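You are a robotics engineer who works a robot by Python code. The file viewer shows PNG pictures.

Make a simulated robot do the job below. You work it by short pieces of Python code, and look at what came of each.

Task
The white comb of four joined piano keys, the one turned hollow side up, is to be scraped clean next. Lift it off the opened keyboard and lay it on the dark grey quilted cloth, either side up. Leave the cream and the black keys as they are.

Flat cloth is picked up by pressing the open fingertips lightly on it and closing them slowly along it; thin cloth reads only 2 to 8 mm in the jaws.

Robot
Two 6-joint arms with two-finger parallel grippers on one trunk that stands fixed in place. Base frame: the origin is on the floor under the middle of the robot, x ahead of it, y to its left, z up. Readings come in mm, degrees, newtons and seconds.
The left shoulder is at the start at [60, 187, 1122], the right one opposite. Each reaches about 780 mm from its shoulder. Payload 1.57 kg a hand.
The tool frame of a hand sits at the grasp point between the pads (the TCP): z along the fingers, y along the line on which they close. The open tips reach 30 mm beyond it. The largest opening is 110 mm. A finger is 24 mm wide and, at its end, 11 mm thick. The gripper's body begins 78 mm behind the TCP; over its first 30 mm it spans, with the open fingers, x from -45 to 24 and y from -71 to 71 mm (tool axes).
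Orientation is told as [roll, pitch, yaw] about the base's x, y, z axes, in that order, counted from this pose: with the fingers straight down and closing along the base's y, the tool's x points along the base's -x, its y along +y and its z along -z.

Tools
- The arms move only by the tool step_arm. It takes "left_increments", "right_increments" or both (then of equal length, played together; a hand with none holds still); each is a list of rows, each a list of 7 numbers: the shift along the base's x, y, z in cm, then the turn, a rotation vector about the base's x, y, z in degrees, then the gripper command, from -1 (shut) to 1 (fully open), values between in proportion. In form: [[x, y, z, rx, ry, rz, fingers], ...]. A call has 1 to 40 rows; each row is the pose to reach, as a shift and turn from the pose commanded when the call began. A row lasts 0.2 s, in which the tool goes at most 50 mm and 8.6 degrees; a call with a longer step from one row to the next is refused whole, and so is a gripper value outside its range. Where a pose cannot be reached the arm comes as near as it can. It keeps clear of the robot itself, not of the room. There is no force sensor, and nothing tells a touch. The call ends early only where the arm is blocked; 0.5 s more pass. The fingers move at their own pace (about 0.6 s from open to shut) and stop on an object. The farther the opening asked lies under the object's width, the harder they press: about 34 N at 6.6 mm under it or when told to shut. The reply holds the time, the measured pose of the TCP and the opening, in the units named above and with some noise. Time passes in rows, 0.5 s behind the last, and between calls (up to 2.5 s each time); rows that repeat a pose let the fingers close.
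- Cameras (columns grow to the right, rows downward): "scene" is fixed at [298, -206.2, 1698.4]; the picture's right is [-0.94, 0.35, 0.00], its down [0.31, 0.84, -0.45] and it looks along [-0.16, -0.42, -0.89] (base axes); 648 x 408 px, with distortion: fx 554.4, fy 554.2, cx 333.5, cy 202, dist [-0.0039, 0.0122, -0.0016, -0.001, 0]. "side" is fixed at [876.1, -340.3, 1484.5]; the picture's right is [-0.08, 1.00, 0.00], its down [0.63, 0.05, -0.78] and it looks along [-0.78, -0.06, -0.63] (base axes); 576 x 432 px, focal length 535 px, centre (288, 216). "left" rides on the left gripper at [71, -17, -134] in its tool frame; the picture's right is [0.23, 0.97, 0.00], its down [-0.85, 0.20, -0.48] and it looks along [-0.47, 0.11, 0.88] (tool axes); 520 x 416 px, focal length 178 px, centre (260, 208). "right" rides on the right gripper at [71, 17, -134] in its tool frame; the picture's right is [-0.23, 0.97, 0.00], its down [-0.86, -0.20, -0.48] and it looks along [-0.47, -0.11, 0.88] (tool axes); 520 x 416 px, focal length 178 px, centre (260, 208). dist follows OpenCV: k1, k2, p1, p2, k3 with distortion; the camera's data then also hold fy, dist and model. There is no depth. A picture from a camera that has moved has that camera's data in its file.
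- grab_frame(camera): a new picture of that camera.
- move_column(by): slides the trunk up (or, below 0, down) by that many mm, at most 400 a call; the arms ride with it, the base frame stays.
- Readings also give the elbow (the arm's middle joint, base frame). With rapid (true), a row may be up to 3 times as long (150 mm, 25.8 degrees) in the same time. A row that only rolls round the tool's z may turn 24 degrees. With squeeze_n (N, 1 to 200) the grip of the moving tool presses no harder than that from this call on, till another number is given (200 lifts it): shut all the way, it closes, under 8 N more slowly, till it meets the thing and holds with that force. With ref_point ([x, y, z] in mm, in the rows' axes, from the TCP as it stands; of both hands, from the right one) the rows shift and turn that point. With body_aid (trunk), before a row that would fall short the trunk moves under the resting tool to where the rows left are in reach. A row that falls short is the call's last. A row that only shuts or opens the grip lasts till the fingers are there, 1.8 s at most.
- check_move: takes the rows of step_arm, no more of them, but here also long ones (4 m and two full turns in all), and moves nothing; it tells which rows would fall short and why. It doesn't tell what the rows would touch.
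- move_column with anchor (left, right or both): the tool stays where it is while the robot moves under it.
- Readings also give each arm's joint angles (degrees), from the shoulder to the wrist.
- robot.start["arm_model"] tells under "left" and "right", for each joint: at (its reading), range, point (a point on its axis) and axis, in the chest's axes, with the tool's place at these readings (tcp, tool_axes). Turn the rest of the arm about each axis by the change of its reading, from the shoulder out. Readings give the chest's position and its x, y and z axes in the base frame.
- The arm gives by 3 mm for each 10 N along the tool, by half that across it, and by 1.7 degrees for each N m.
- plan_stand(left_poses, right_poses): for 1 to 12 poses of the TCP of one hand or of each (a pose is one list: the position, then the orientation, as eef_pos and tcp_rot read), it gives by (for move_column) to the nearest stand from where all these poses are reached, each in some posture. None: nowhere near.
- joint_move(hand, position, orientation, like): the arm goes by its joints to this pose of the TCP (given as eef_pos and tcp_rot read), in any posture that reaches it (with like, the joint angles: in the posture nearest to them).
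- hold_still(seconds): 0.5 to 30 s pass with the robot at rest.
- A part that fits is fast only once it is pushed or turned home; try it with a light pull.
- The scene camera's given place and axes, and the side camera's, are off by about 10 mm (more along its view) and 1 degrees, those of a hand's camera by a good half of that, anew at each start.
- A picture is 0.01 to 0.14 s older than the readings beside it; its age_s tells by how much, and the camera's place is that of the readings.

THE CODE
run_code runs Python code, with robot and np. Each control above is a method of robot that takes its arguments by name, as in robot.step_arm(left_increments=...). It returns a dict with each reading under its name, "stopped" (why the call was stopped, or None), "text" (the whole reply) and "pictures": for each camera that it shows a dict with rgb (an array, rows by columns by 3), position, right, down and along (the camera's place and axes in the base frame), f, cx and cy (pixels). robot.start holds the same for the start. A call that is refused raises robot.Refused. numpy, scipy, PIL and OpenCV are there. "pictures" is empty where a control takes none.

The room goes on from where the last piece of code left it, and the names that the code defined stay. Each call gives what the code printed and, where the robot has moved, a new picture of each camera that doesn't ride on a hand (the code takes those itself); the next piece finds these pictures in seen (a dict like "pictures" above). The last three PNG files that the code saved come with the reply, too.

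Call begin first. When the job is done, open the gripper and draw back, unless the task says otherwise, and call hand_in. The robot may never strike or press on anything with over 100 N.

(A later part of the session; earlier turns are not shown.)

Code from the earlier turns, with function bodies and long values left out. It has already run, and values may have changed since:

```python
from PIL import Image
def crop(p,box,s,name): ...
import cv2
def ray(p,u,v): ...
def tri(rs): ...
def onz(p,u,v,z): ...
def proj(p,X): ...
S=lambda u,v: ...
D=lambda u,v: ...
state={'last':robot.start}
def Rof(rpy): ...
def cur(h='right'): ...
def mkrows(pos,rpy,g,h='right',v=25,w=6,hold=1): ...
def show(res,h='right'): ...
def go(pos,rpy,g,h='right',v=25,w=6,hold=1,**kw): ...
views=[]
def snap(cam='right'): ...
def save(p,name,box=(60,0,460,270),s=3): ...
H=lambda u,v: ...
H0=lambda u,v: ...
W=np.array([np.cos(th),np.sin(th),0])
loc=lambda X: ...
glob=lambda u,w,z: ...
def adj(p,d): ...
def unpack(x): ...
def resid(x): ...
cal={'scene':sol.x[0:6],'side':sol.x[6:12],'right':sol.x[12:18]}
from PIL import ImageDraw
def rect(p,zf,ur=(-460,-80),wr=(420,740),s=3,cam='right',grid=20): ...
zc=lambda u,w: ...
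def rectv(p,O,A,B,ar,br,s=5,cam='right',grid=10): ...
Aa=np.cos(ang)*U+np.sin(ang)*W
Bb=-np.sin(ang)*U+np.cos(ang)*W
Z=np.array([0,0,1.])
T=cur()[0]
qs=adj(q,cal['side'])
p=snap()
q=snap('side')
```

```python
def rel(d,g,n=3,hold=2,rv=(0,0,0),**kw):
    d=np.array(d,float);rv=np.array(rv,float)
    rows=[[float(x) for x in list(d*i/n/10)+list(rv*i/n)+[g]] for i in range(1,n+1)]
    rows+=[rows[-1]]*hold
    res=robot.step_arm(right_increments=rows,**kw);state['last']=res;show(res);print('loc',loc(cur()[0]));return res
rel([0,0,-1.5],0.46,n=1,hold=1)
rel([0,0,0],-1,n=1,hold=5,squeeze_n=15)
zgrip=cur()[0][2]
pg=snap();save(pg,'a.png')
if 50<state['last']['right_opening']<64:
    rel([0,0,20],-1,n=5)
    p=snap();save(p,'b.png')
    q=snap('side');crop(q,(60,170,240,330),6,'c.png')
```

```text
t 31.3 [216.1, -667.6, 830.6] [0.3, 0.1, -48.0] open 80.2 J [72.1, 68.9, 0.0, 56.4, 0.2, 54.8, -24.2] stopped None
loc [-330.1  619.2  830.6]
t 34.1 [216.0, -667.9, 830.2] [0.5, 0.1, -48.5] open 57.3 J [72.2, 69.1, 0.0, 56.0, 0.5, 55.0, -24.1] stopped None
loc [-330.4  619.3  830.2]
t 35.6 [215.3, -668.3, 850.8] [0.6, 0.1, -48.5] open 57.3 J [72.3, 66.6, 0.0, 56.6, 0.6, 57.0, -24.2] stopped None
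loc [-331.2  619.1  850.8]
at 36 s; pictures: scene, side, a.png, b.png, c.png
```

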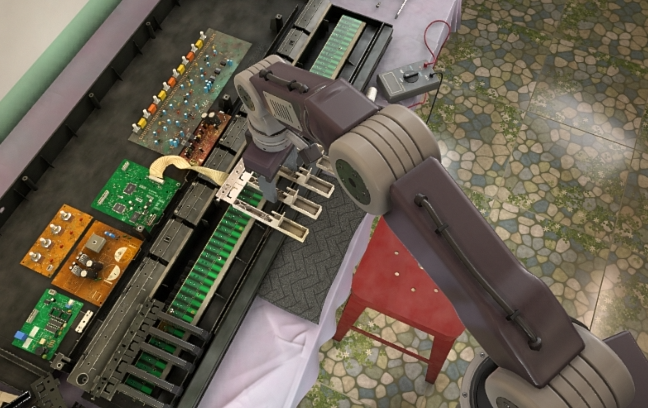

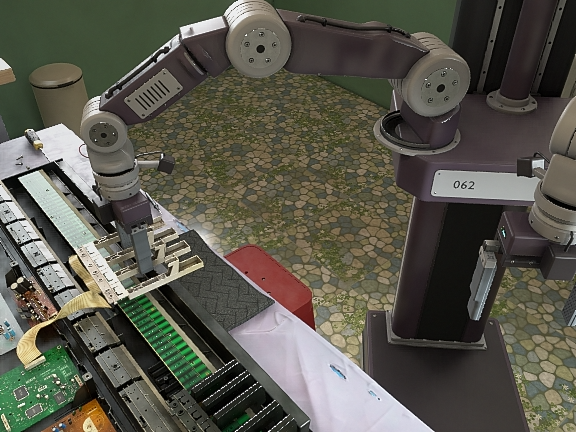

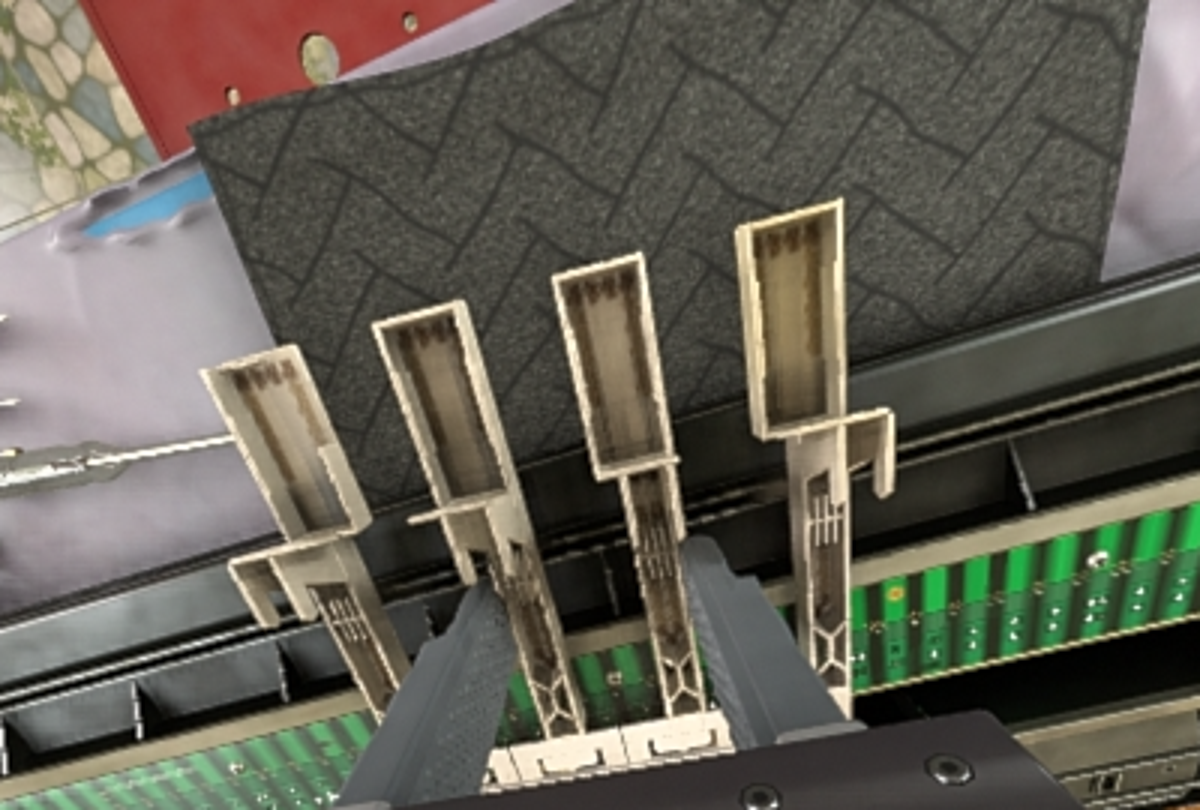

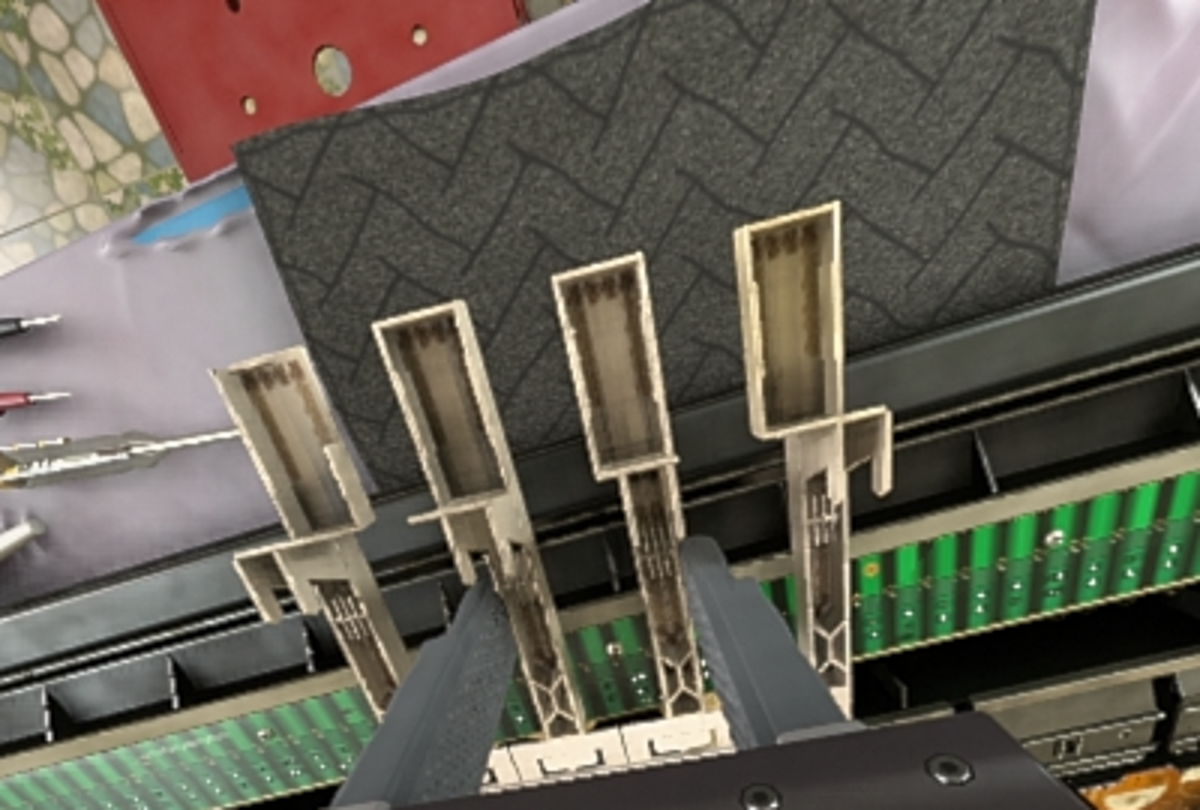

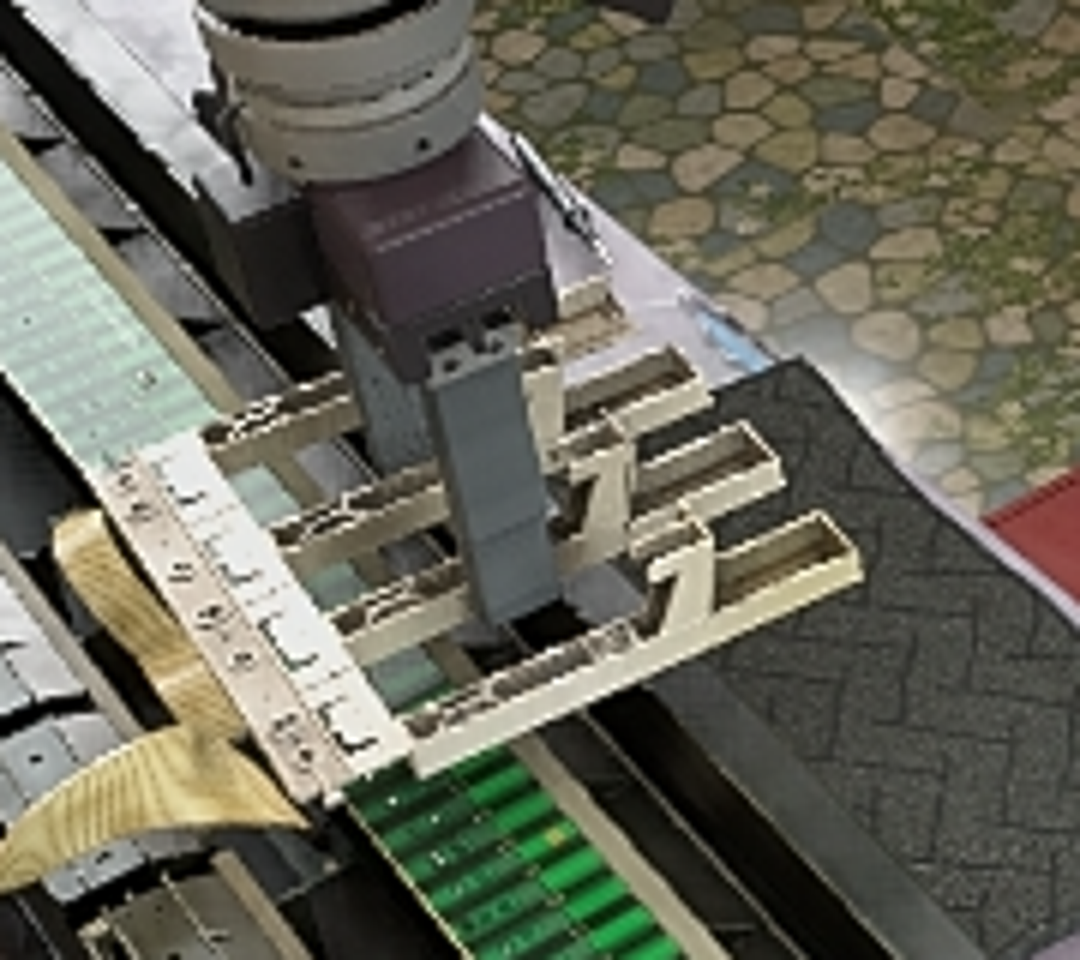

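```python
rel([0,0,50],-1,n=5,hold=0)
go(glob(-277,485,900),None,-1,v=15)
rows=mkrows(glob(-277,485,900),[0.3,0,45],-1,w=5);print(robot.check_move(right_increments=rows)['text'])
go(glob(-277,485,900),[0.3,0,45],-1,w=5)
p=snap();save(p,'a.png')
q=snap('side');crop(q,(100,150,340,360),5,'c.png')
```

```text
t 37.0 [214.0, -667.2, 900.2] [0.5, 0.0, -48.5] open 57.3 J [72.3, 60.7, 0.0, 57.1, 0.5, 62.3, -24.1] stopped None
loc [-331.3  617.4  900.2]
t 39.6 [156.9, -536.5, 899.8] [0.6, 0.1, -48.5] open 57.3 J [74.7, 35.6, 0.0, 110.7, 0.9, 34.0, -26.9] stopped None
every row is in reach
t 43.7 [156.1, -534.1, 900.3] [0.3, 0.0, 45.4] open 57.3 J [74.2, 35.4, 0.0, 110.9, -0.2, 33.8, -119.5] stopped None
at 44 s; pictures: scene, side, a.png, c.png
```

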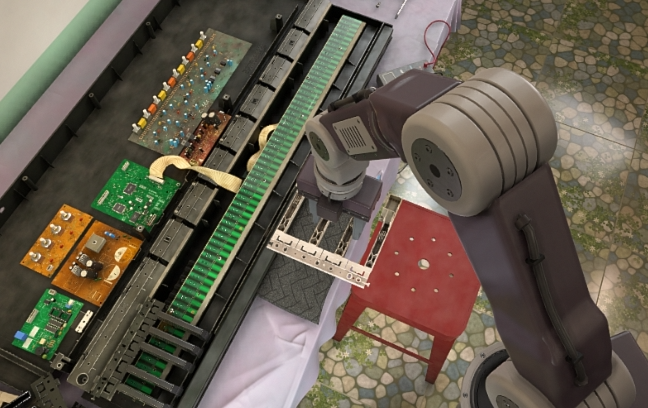

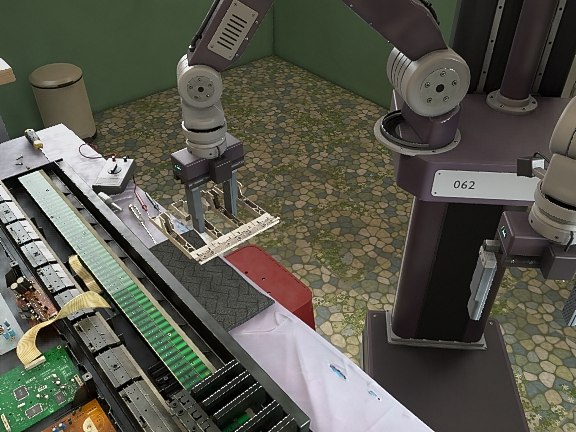

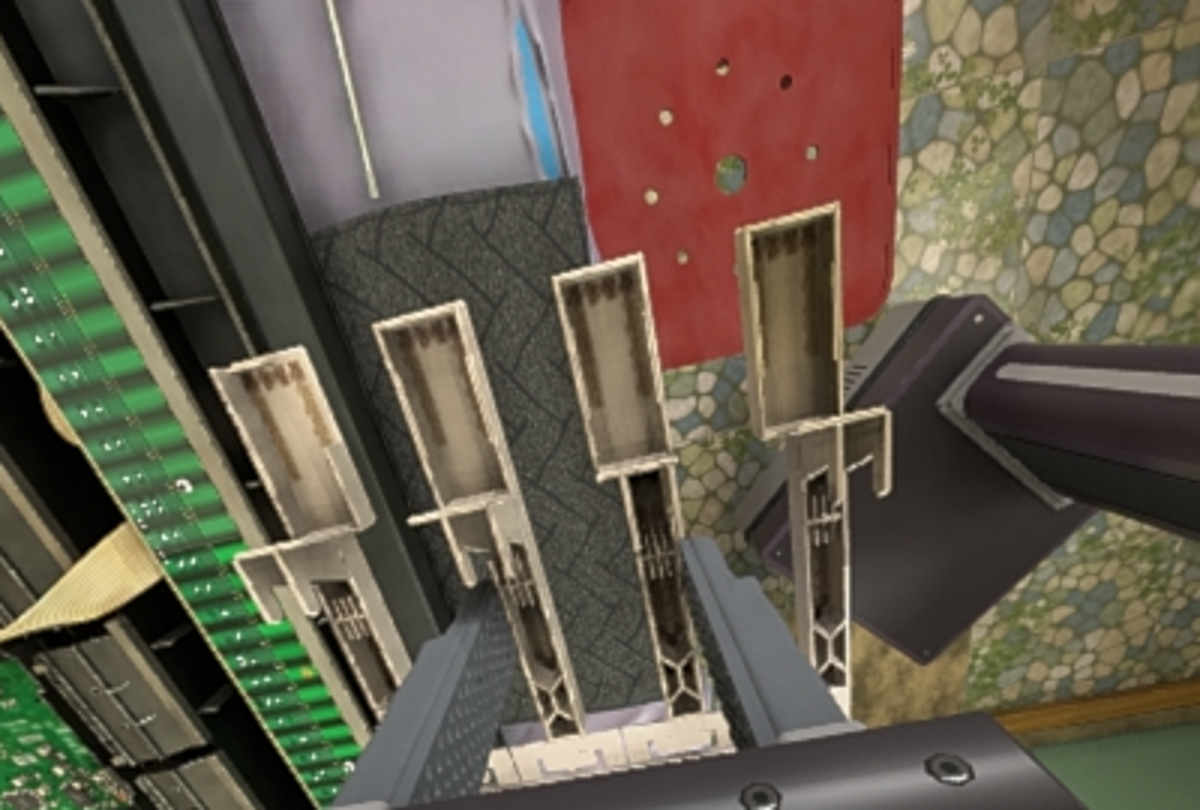

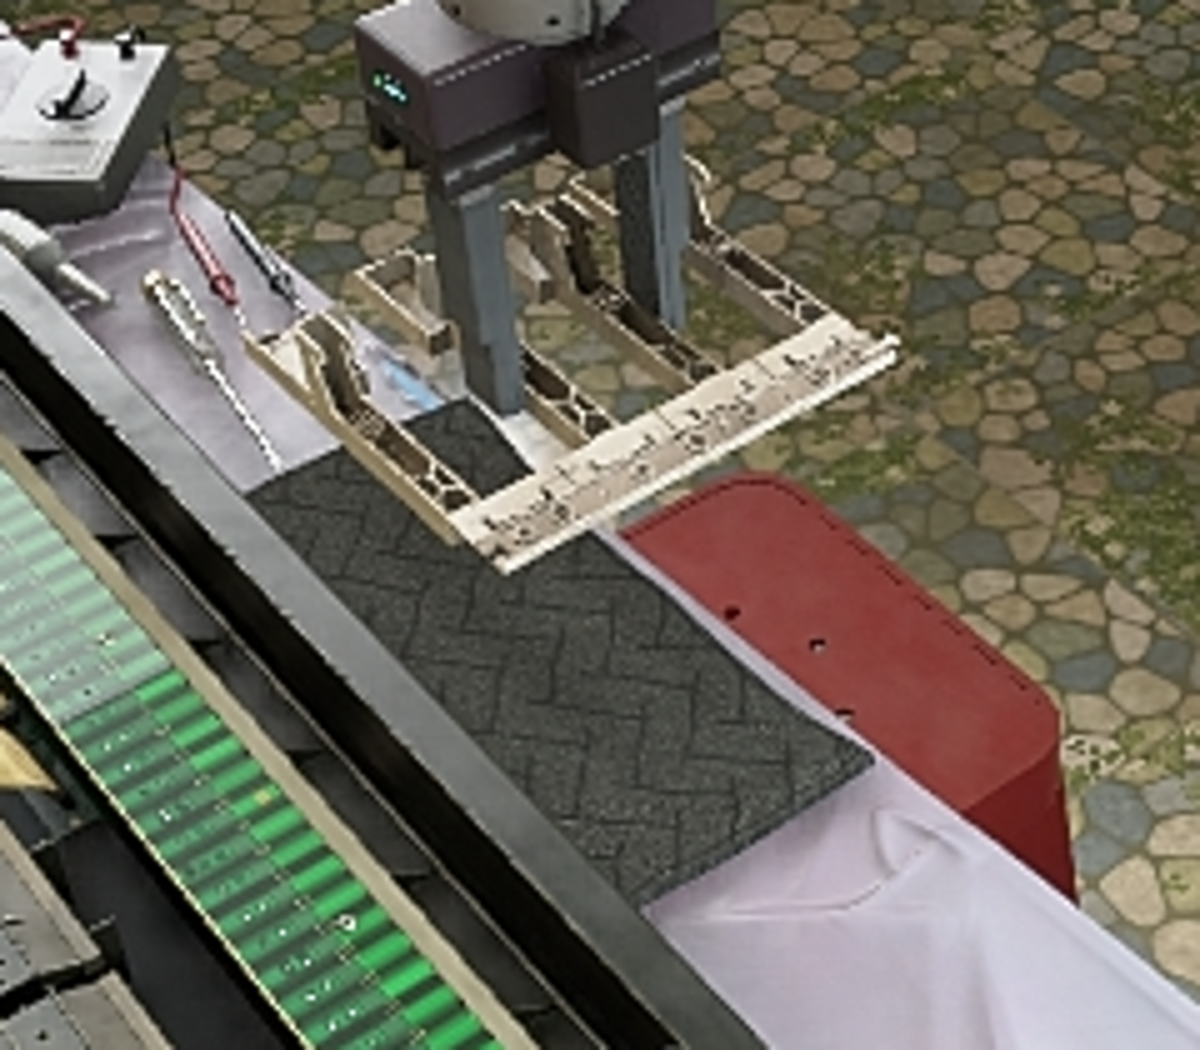

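```python
go(glob(-277,481,835),[0.3,0,45.2],-1,v=12);print(loc(cur()[0]))
p1=snap()
go(glob(-277,481,803),[0.3,0,45.2],-1,v=8);print(loc(cur()[0]))
p2=snap();save(p2,'a.png')
rect(p2,753,ur=(-450,-210),wr=(400,640),s=4,grid=10).save('b.png')
rect(p2,cur()[0][2]-19.7,ur=(-450,-210),wr=(400,640),s=4,grid=10).save('c.png')
```

```text
t 45.3 [154.8, -535.3, 835.3] [0.1, 0.0, 45.3] open 57.3 J [74.7, 45.9, 0.0, 110.7, -0.2, 23.5, -119.7] stopped None
[-277.5  483.2  835.3]
t 46.7 [153.6, -532.9, 802.7] [0.2, 0.0, 45.2] open 57.3 J [74.8, 51.4, 0.0, 109.7, -0.3, 19.1, -119.8] stopped None
[-276.6  480.7  802.7]
at 47 s; pictures: scene, side, a.png, b.png, c.png
```

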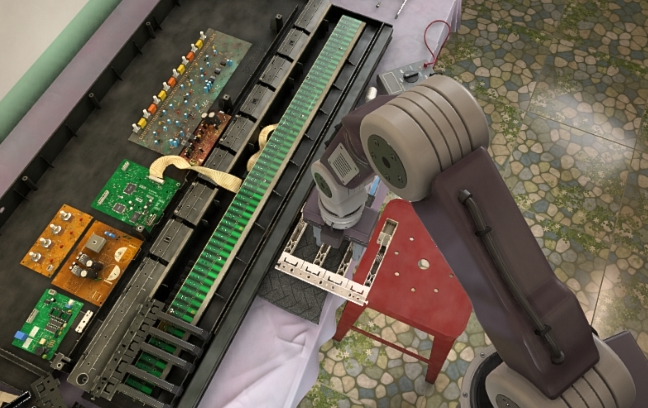

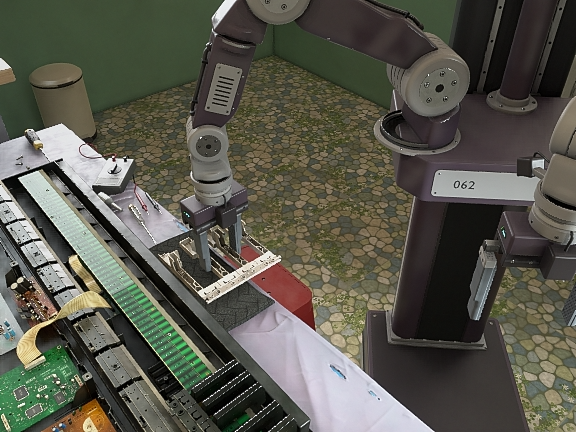

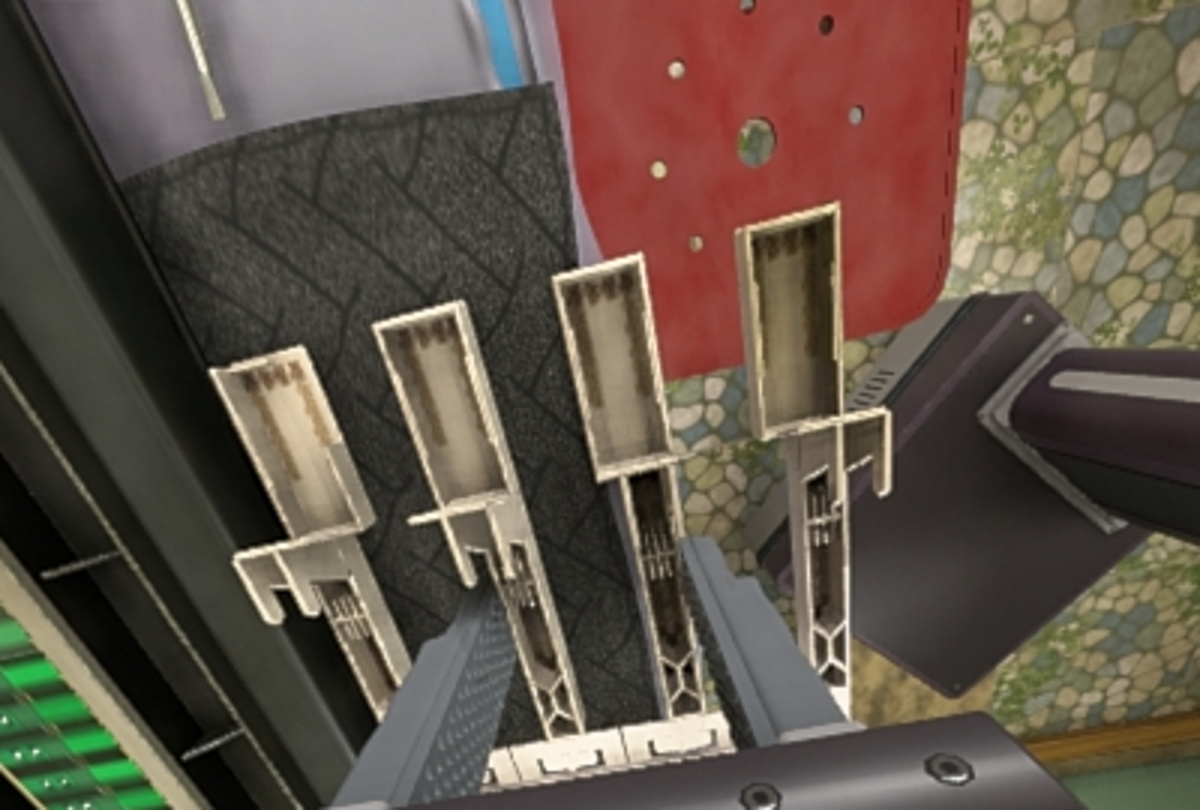

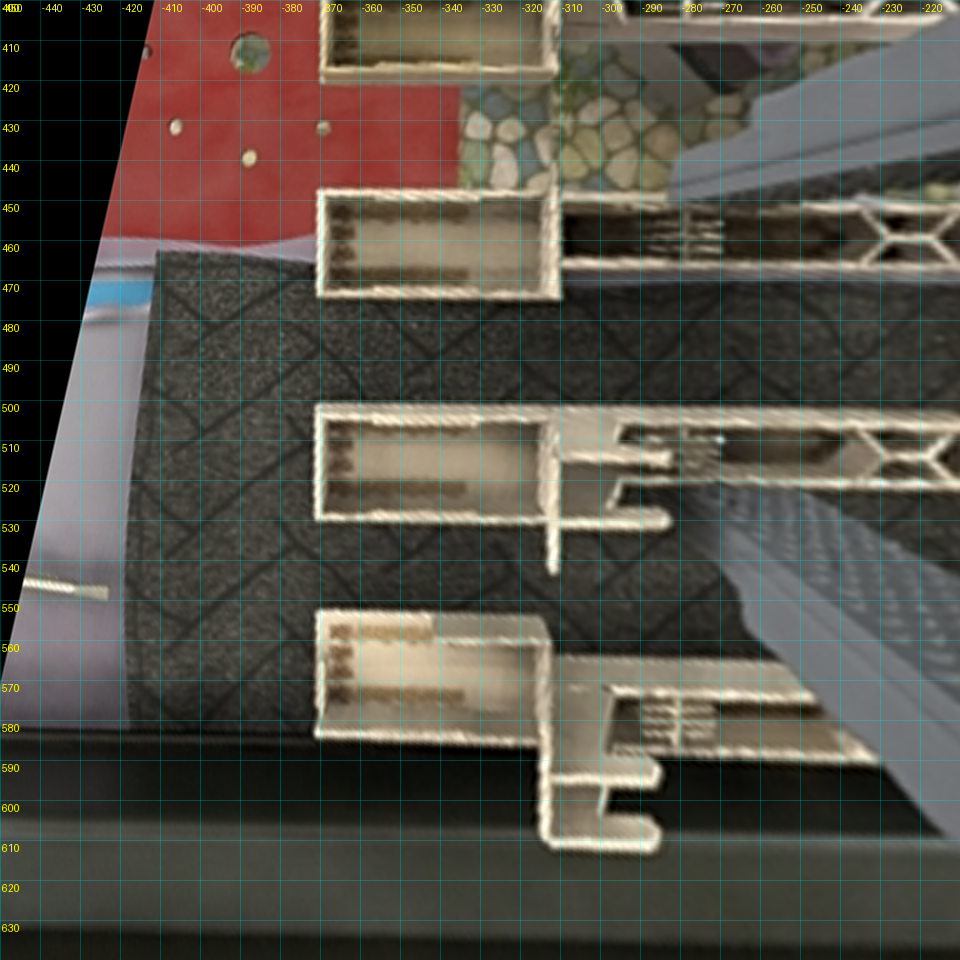

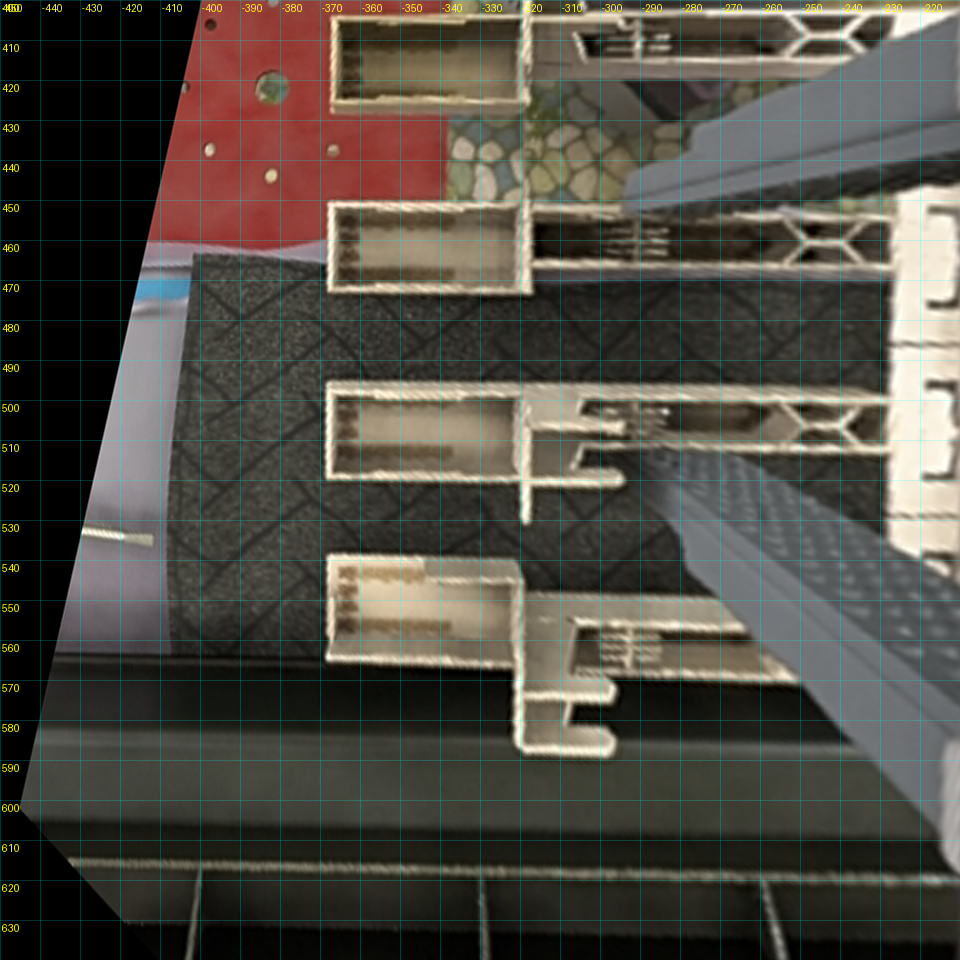

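```python
rel(W*9.5+np.array([0,0,-8]),-1,n=4)
ims=[]
def strip():
    p=snap();im=Image.fromarray(p['rgb']).crop((110,95,370,230)).resize((1040,540),Image.BICUBIC)
    ImageDraw.Draw(im).text((5,5),str(loc(cur()[0])),fill=(255,255,0));return p,im
def shift(pa,pb,box):
    a=cv2.cvtColor(pa['rgb'],cv2.COLOR_RGB2GRAY).astype('f4');b=cv2.cvtColor(pb['rgb'],cv2.COLOR_RGB2GRAY).astype('f4')
    a=np.clip(a,110,255);b=np.clip(b,110,255)
    x0,y0,x1,y1=box;s=8
    t=cv2.resize(a[y0:y1,x0:x1],None,fx=s,fy=s,interpolation=cv2.INTER_CUBIC)
    im=cv2.resize(b[y0-6:y1+6,x0-6:x1+6],None,fx=s,fy=s,interpolation=cv2.INTER_CUBIC)
    m=cv2.matchTemplate(im,t,cv2.TM_CCOEFF_NORMED);_,mv,_,ml=cv2.minMaxLoc(m)
    return (ml[0]/s-6,ml[1]/s-6,round(mv,2))
boxes={'k1':(126,112,172,145),'k2':(180,96,226,130),'k3':(240,80,280,115),'k4':(302,62,346,100)}
def rep(p): print({k:shift(p2,p,b) for k,b in boxes.items()})
print('flat at grip');rep(pg)
p,im=strip();rep(p)
rel([0,0,-3],-1,n=2);p,im=strip();rep(p)
rel([0,0,-2],-1,n=2);p,im=strip();rep(p);im.save('a.png')
```

```text
t 47.9 [161.2, -538.6, 795.1] [0.3, -0.1, 44.7] open 57.3 J [73.9, 53.5, 0.0, 106.8, -0.3, 19.9, -118.4] stopped None
loc [-275.5  490.1  795.1]
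flat at grip
{'k1': (-2.625, -0.625, 0.53), 'k2': (-0.125, -0.25, 0.9), 'k3': (-0.25, -0.25, 0.91), 'k4': (0.375, -0.875, 0.83)}
{'k1': (0.125, 0.0, 0.97), 'k2': (0.0, 0.0, 0.99), 'k3': (0.0, 0.0, 0.97), 'k4': (0.0, 0.0, 0.99)}
t 48.8 [161.9, -539.9, 792.9] [0.3, 0.0, 44.7] open 57.3 J [73.9, 54.1, 0.0, 106.6, -0.3, 19.5, -118.3] stopped None
loc [-275.9  491.5  792.9]
{'k1': (-0.25, 0.0, 0.96), 'k2': (0.0, 0.0, 0.99), 'k3': (0.0, 0.0, 0.97), 'k4': (0.125, -0.125, 0.97)}
t 49.7 [160.2, -539.5, 788.3] [0.3, 0.0, 44.7] open 57.3 J [74.0, 54.5, 0.0, 106.5, -0.4, 19.2, -118.4] stopped None
loc [-276.8  490.   788.3]
{'k1': (-1.75, -0.25, 0.96), 'k2': (0.0, 0.0, 0.99), 'k3': (0.0, 0.0, 0.97), 'k4': (0.375, -0.25, 0.94)}
at 50 s; pictures: scene, side, a.png
```

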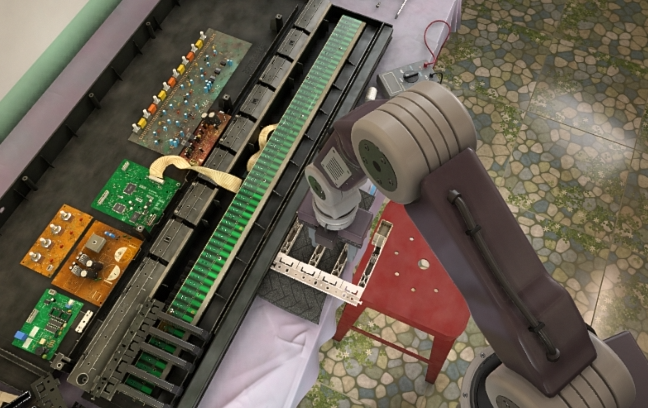

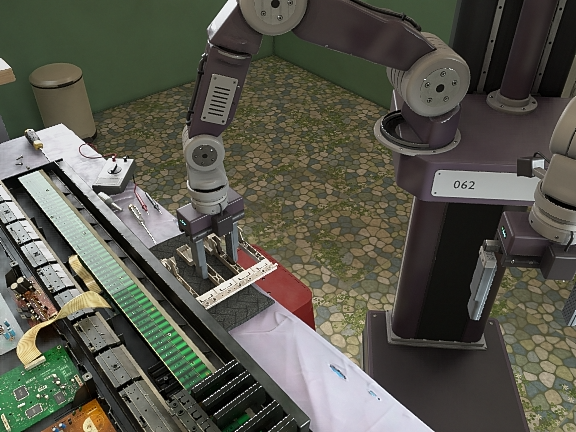

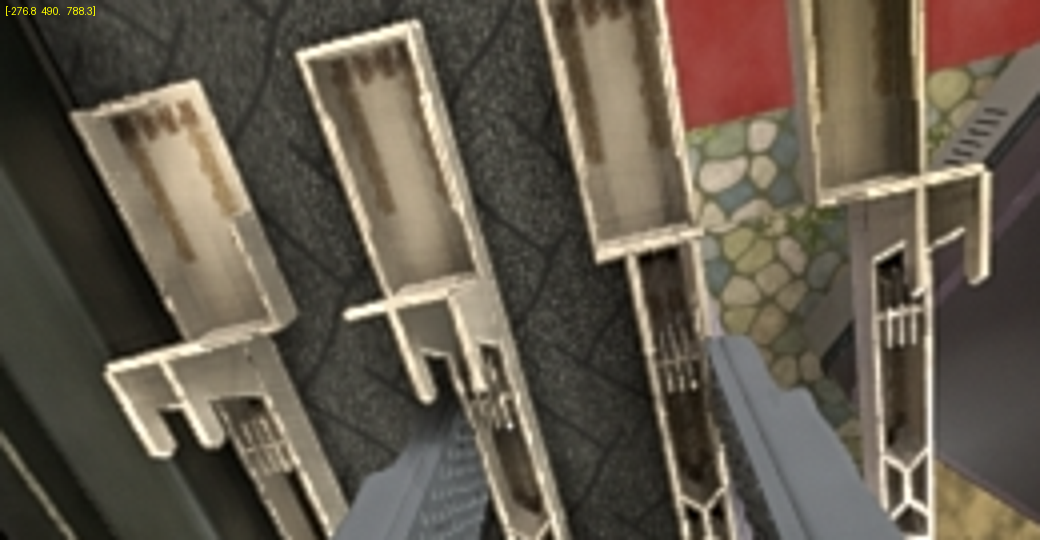

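```python
p=snap()
rect(p,757,ur=(-430,-210),wr=(400,620),s=4,grid=10).save('a.png')
rect(p,769,ur=(-430,-210),wr=(400,620),s=4,grid=10).save('b.png')
q=snap('scene');crop(q,(250,185,400,330),7,'c.png')
```

```text
at 50 s; pictures: a.png, b.png, c.png
```

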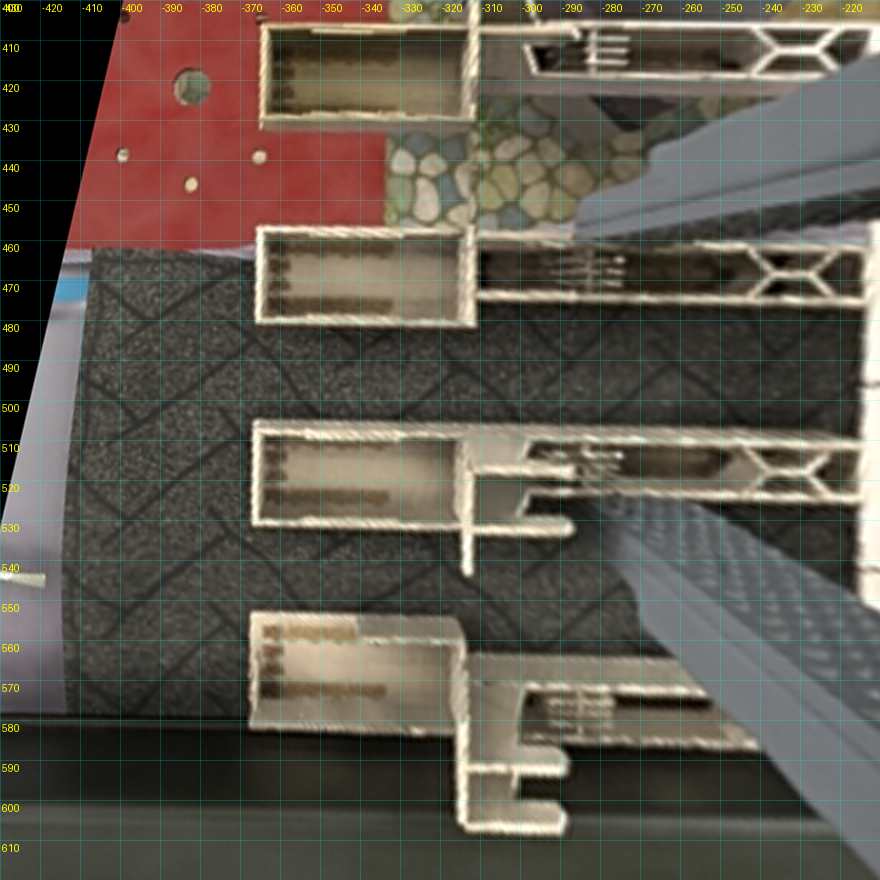

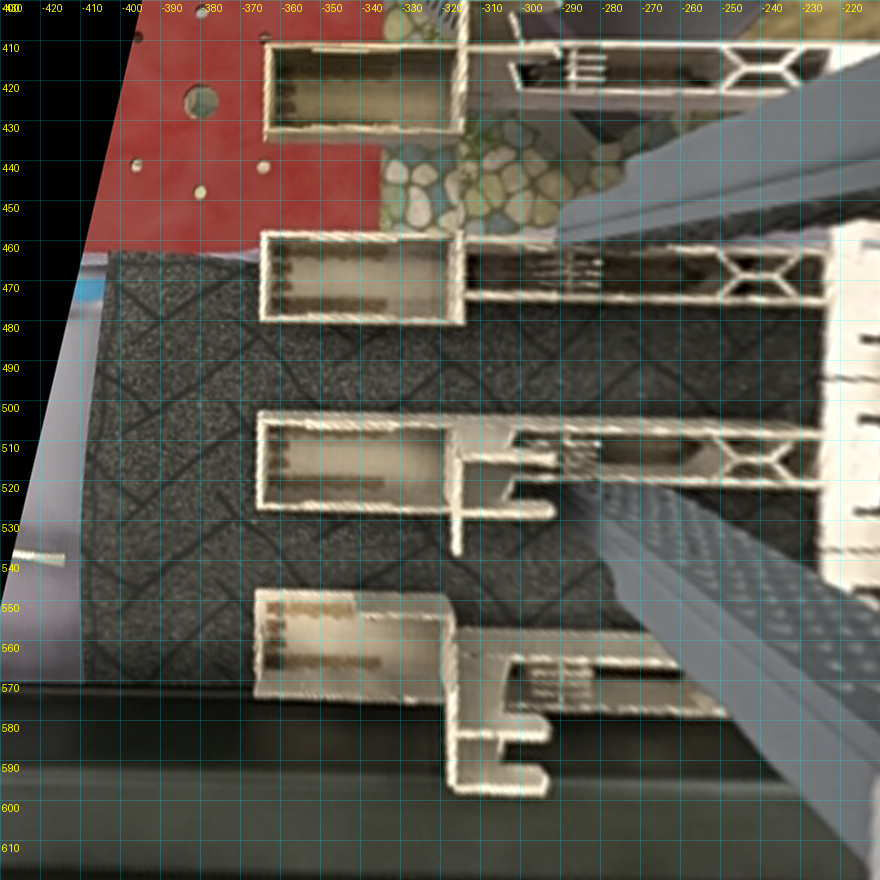

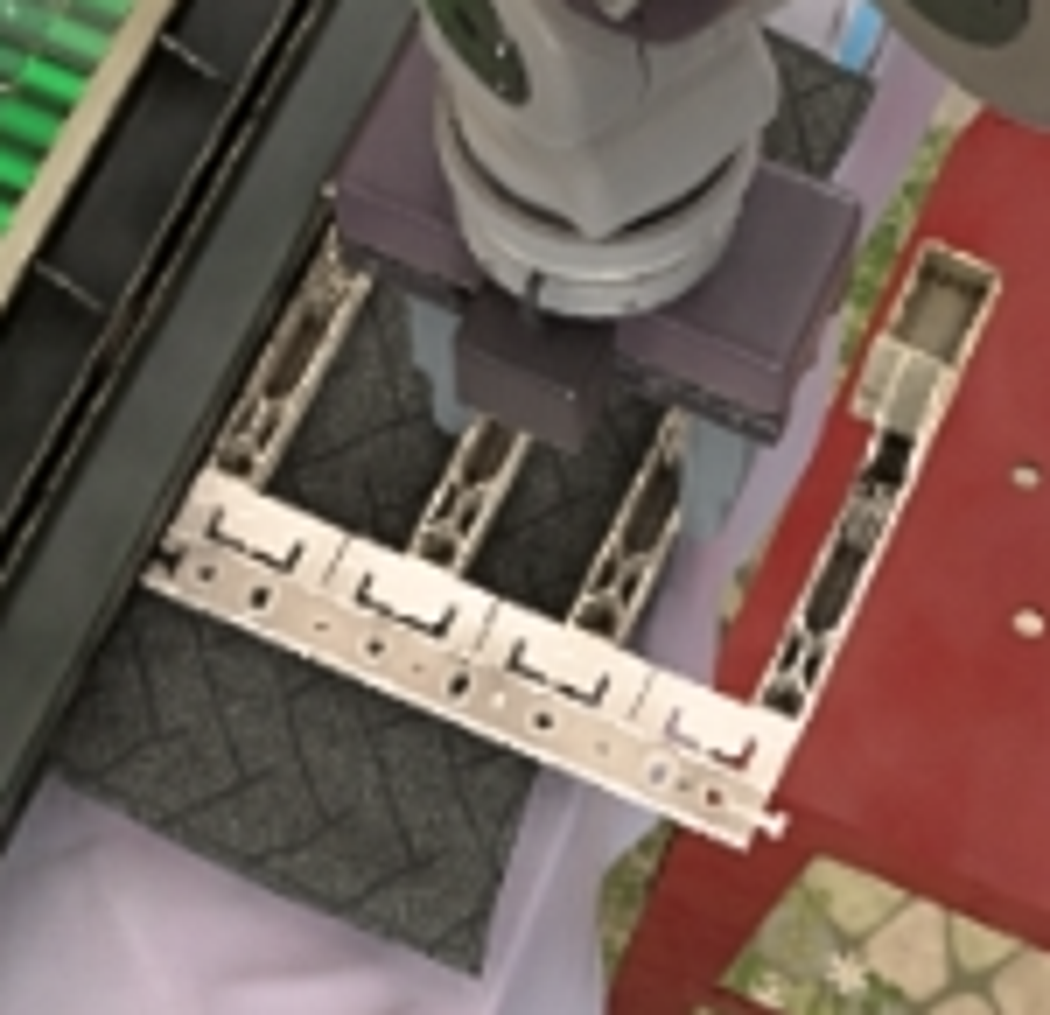

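```python
rel(W*1.0,-1,n=2,rv=(0,0,0.7),hold=1)
rel([0,0,-1.5],-1,n=2);p,im=strip();rep(p)
rel([0,0,-0.7],-1,n=1);p,im=strip();rep(p)
save(p,'a.png')
```

```text
t 50.4 [160.8, -541.1, 788.8] [0.4, 0.0, 45.6] open 57.2 J [73.8, 54.6, 0.0, 106.2, -0.7, 19.5, -118.6] stopped None
loc [-277.5  491.5  788.8]
t 51.3 [161.6, -540.2, 788.9] [0.5, 0.0, 45.4] open 57.1 J [73.7, 54.9, 0.0, 105.8, -1.0, 19.7, -118.2] stopped None
loc [-276.3  491.5  788.9]
{'k1': (-2.375, -0.5, 0.89), 'k2': (0.125, 0.0, 0.97), 'k3': (0.25, 0.0, 0.96), 'k4': (0.875, -0.125, 0.92)}
t 52.0 [161.6, -540.3, 788.9] [0.5, 0.0, 45.4] open 57.1 J [73.7, 54.9, 0.0, 105.8, -1.0, 19.7, -118.3] stopped None
loc [-276.4  491.6  788.9]
{'k1': (-2.375, -0.5, 0.9), 'k2': (0.125, 0.0, 0.98), 'k3': (0.25, 0.0, 0.96), 'k4': (0.875, -0.125, 0.92)}
at 52 s; pictures: scene, side, a.png
```

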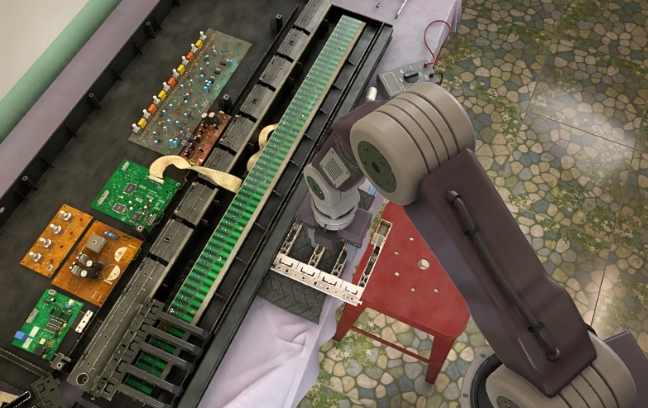

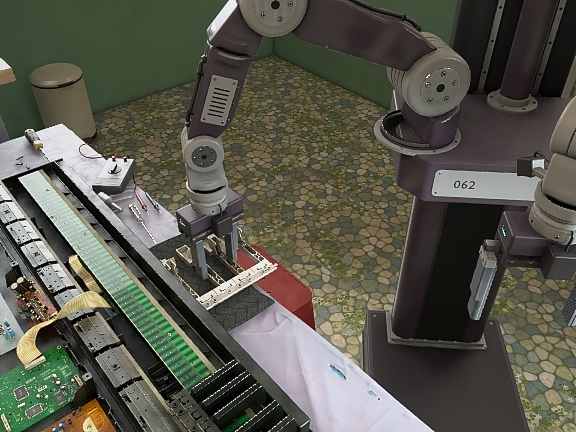

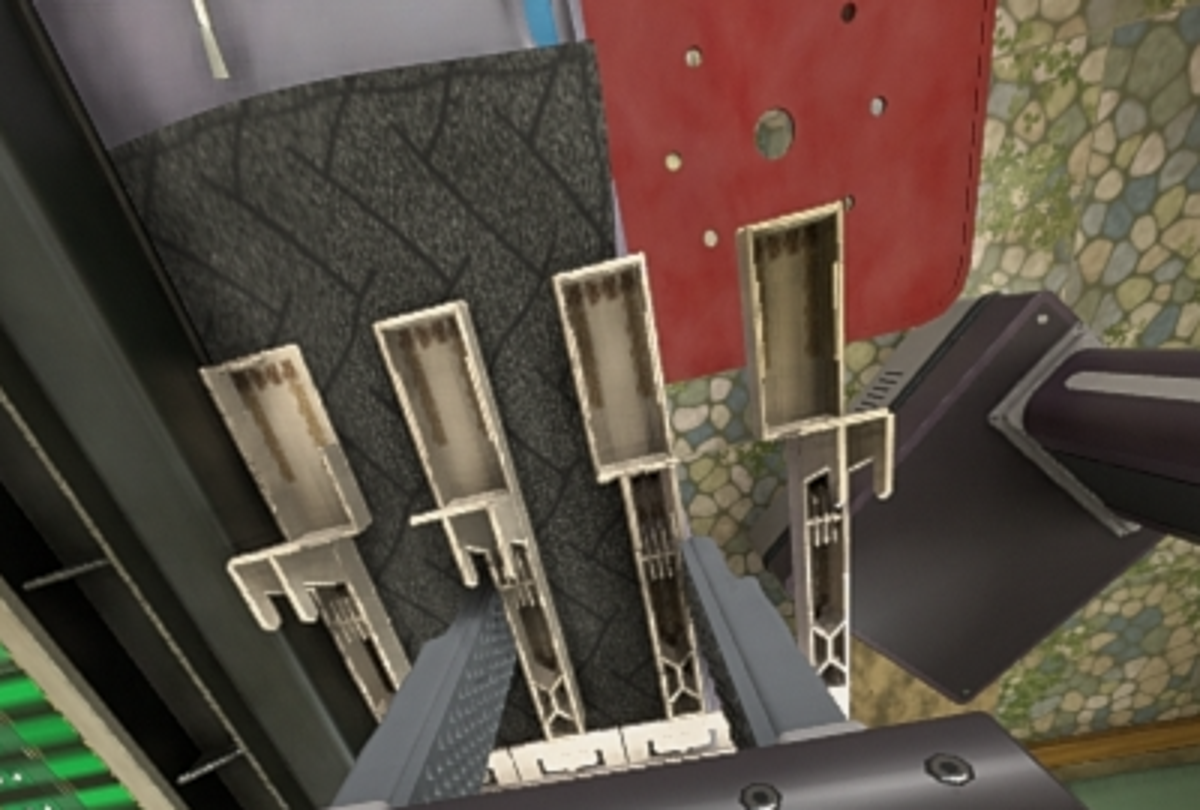

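```python
rel([0,0,1.5],-1,n=1,hold=1)
rel([0,0,0],0.2,n=1,hold=4)
p,im=strip();rep(p)
res=robot.hold_still(seconds=2);state['last']=res
p,im=strip();rep(p)
save(p,'a.png')
q=snap('side');crop(q,(130,190,310,350),6,'c.png')
```

```text
t 52.5 [161.5, -540.1, 789.0] [0.5, 0.1, 45.5] open 57.1 J [73.8, 54.7, 0.0, 105.8, -0.8, 20.0, -118.5] stopped None
loc [-276.3  491.4  789. ]
t 54.1 [162.0, -540.5, 789.5] [0.2, -0.4, 45.4] open 66.3 J [74.1, 54.6, 0.0, 105.9, 0.4, 19.6, -119.9] stopped None
loc [-276.3  492.   789.5]
{'k1': (-0.5, -0.25, 0.95), 'k2': (1.75, 0.25, 0.96), 'k3': (1.875, 0.25, 0.95), 'k4': (2.0, 0.5, 0.92)}
{'k1': (-0.5, -0.25, 0.93), 'k2': (1.75, 0.375, 0.96), 'k3': (1.875, 0.25, 0.95), 'k4': (2.0, 0.5, 0.92)}
at 56 s; pictures: scene, side, a.png, c.png
```

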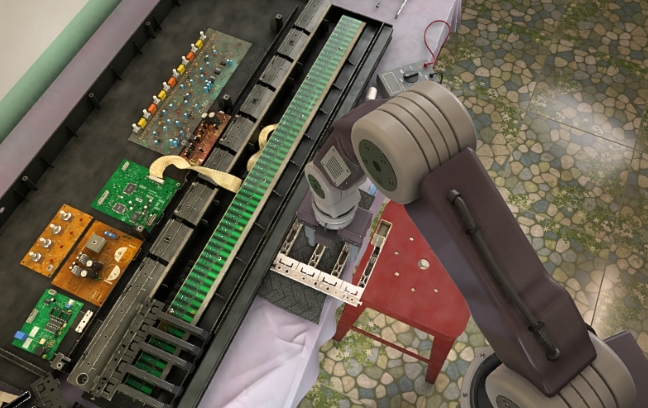

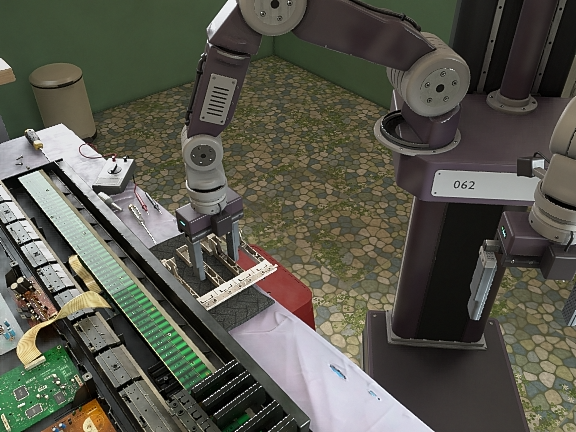

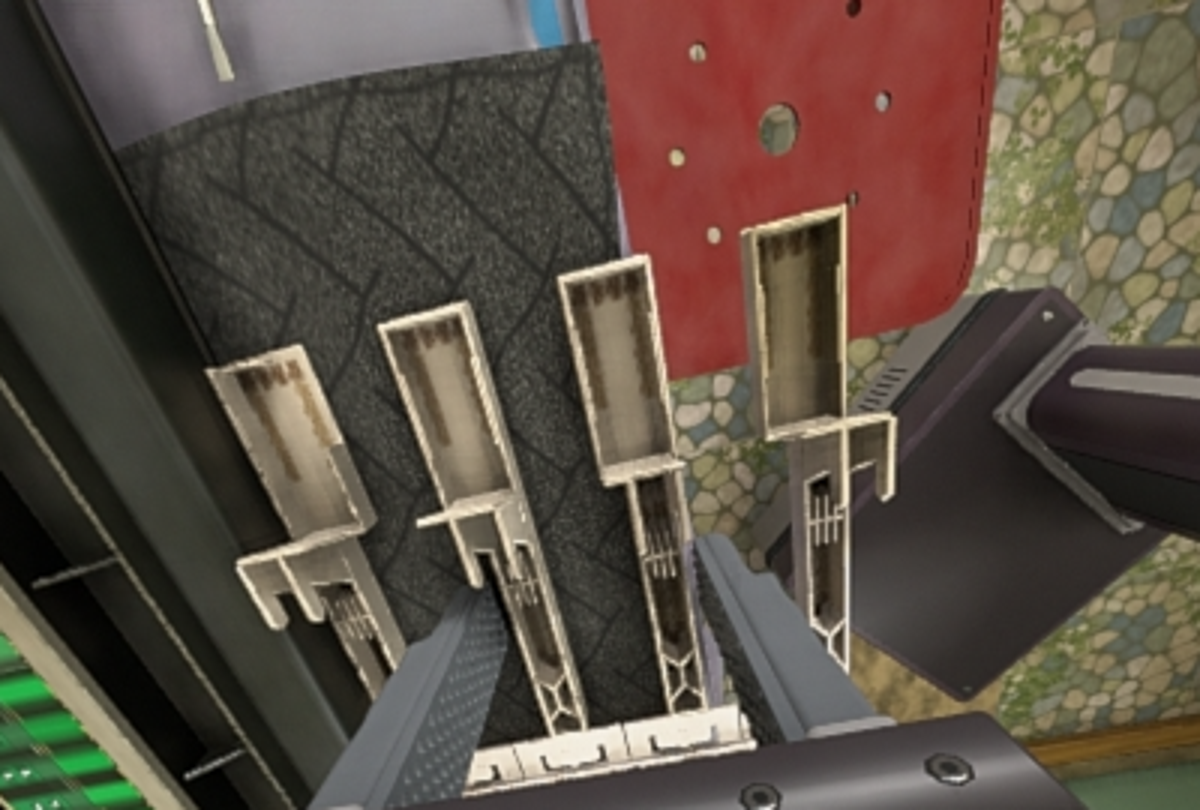

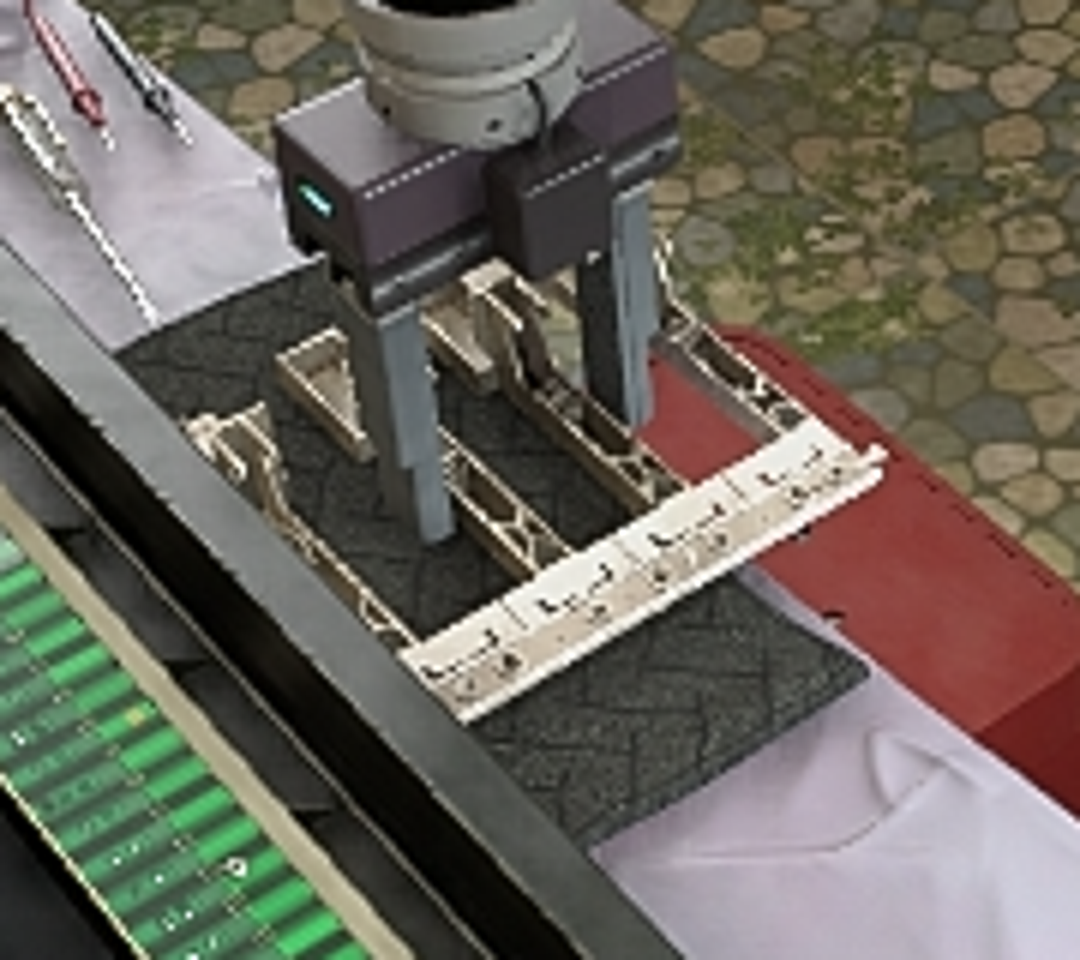

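```python
rel([0,0,0],0.42,n=1,hold=2)
rel([0,0,90],0.42,n=10,hold=1)
go(glob(-230,585,900),None,1,v=20)
p=snap();save(p,'a.png')
rect(p,765,ur=(-430,-120),wr=(390,620),s=4,grid=20).save('b.png')
```

```text
t 57.1 [161.9, -542.8, 789.6] [0.2, 0.0, 45.5] open 78.4 J [73.8, 54.6, 0.0, 106.1, -0.2, 19.4, -119.2] stopped None
loc [-278.   493.5  789.6]
t 59.7 [159.6, -539.8, 880.3] [0.2, 0.0, 45.5] open 78.4 J [74.0, 39.3, 0.0, 109.6, -0.1, 31.2, -119.4] stopped None
loc [-277.4  489.8  880.3]
t 61.2 [262.9, -570.9, 898.6] [0.6, 0.0, 45.6] open 110.0 J [62.0, 46.4, 0.0, 87.7, -0.2, 46.2, -107.3] stopped None
at 61 s; pictures: scene, side, a.png, b.png
```

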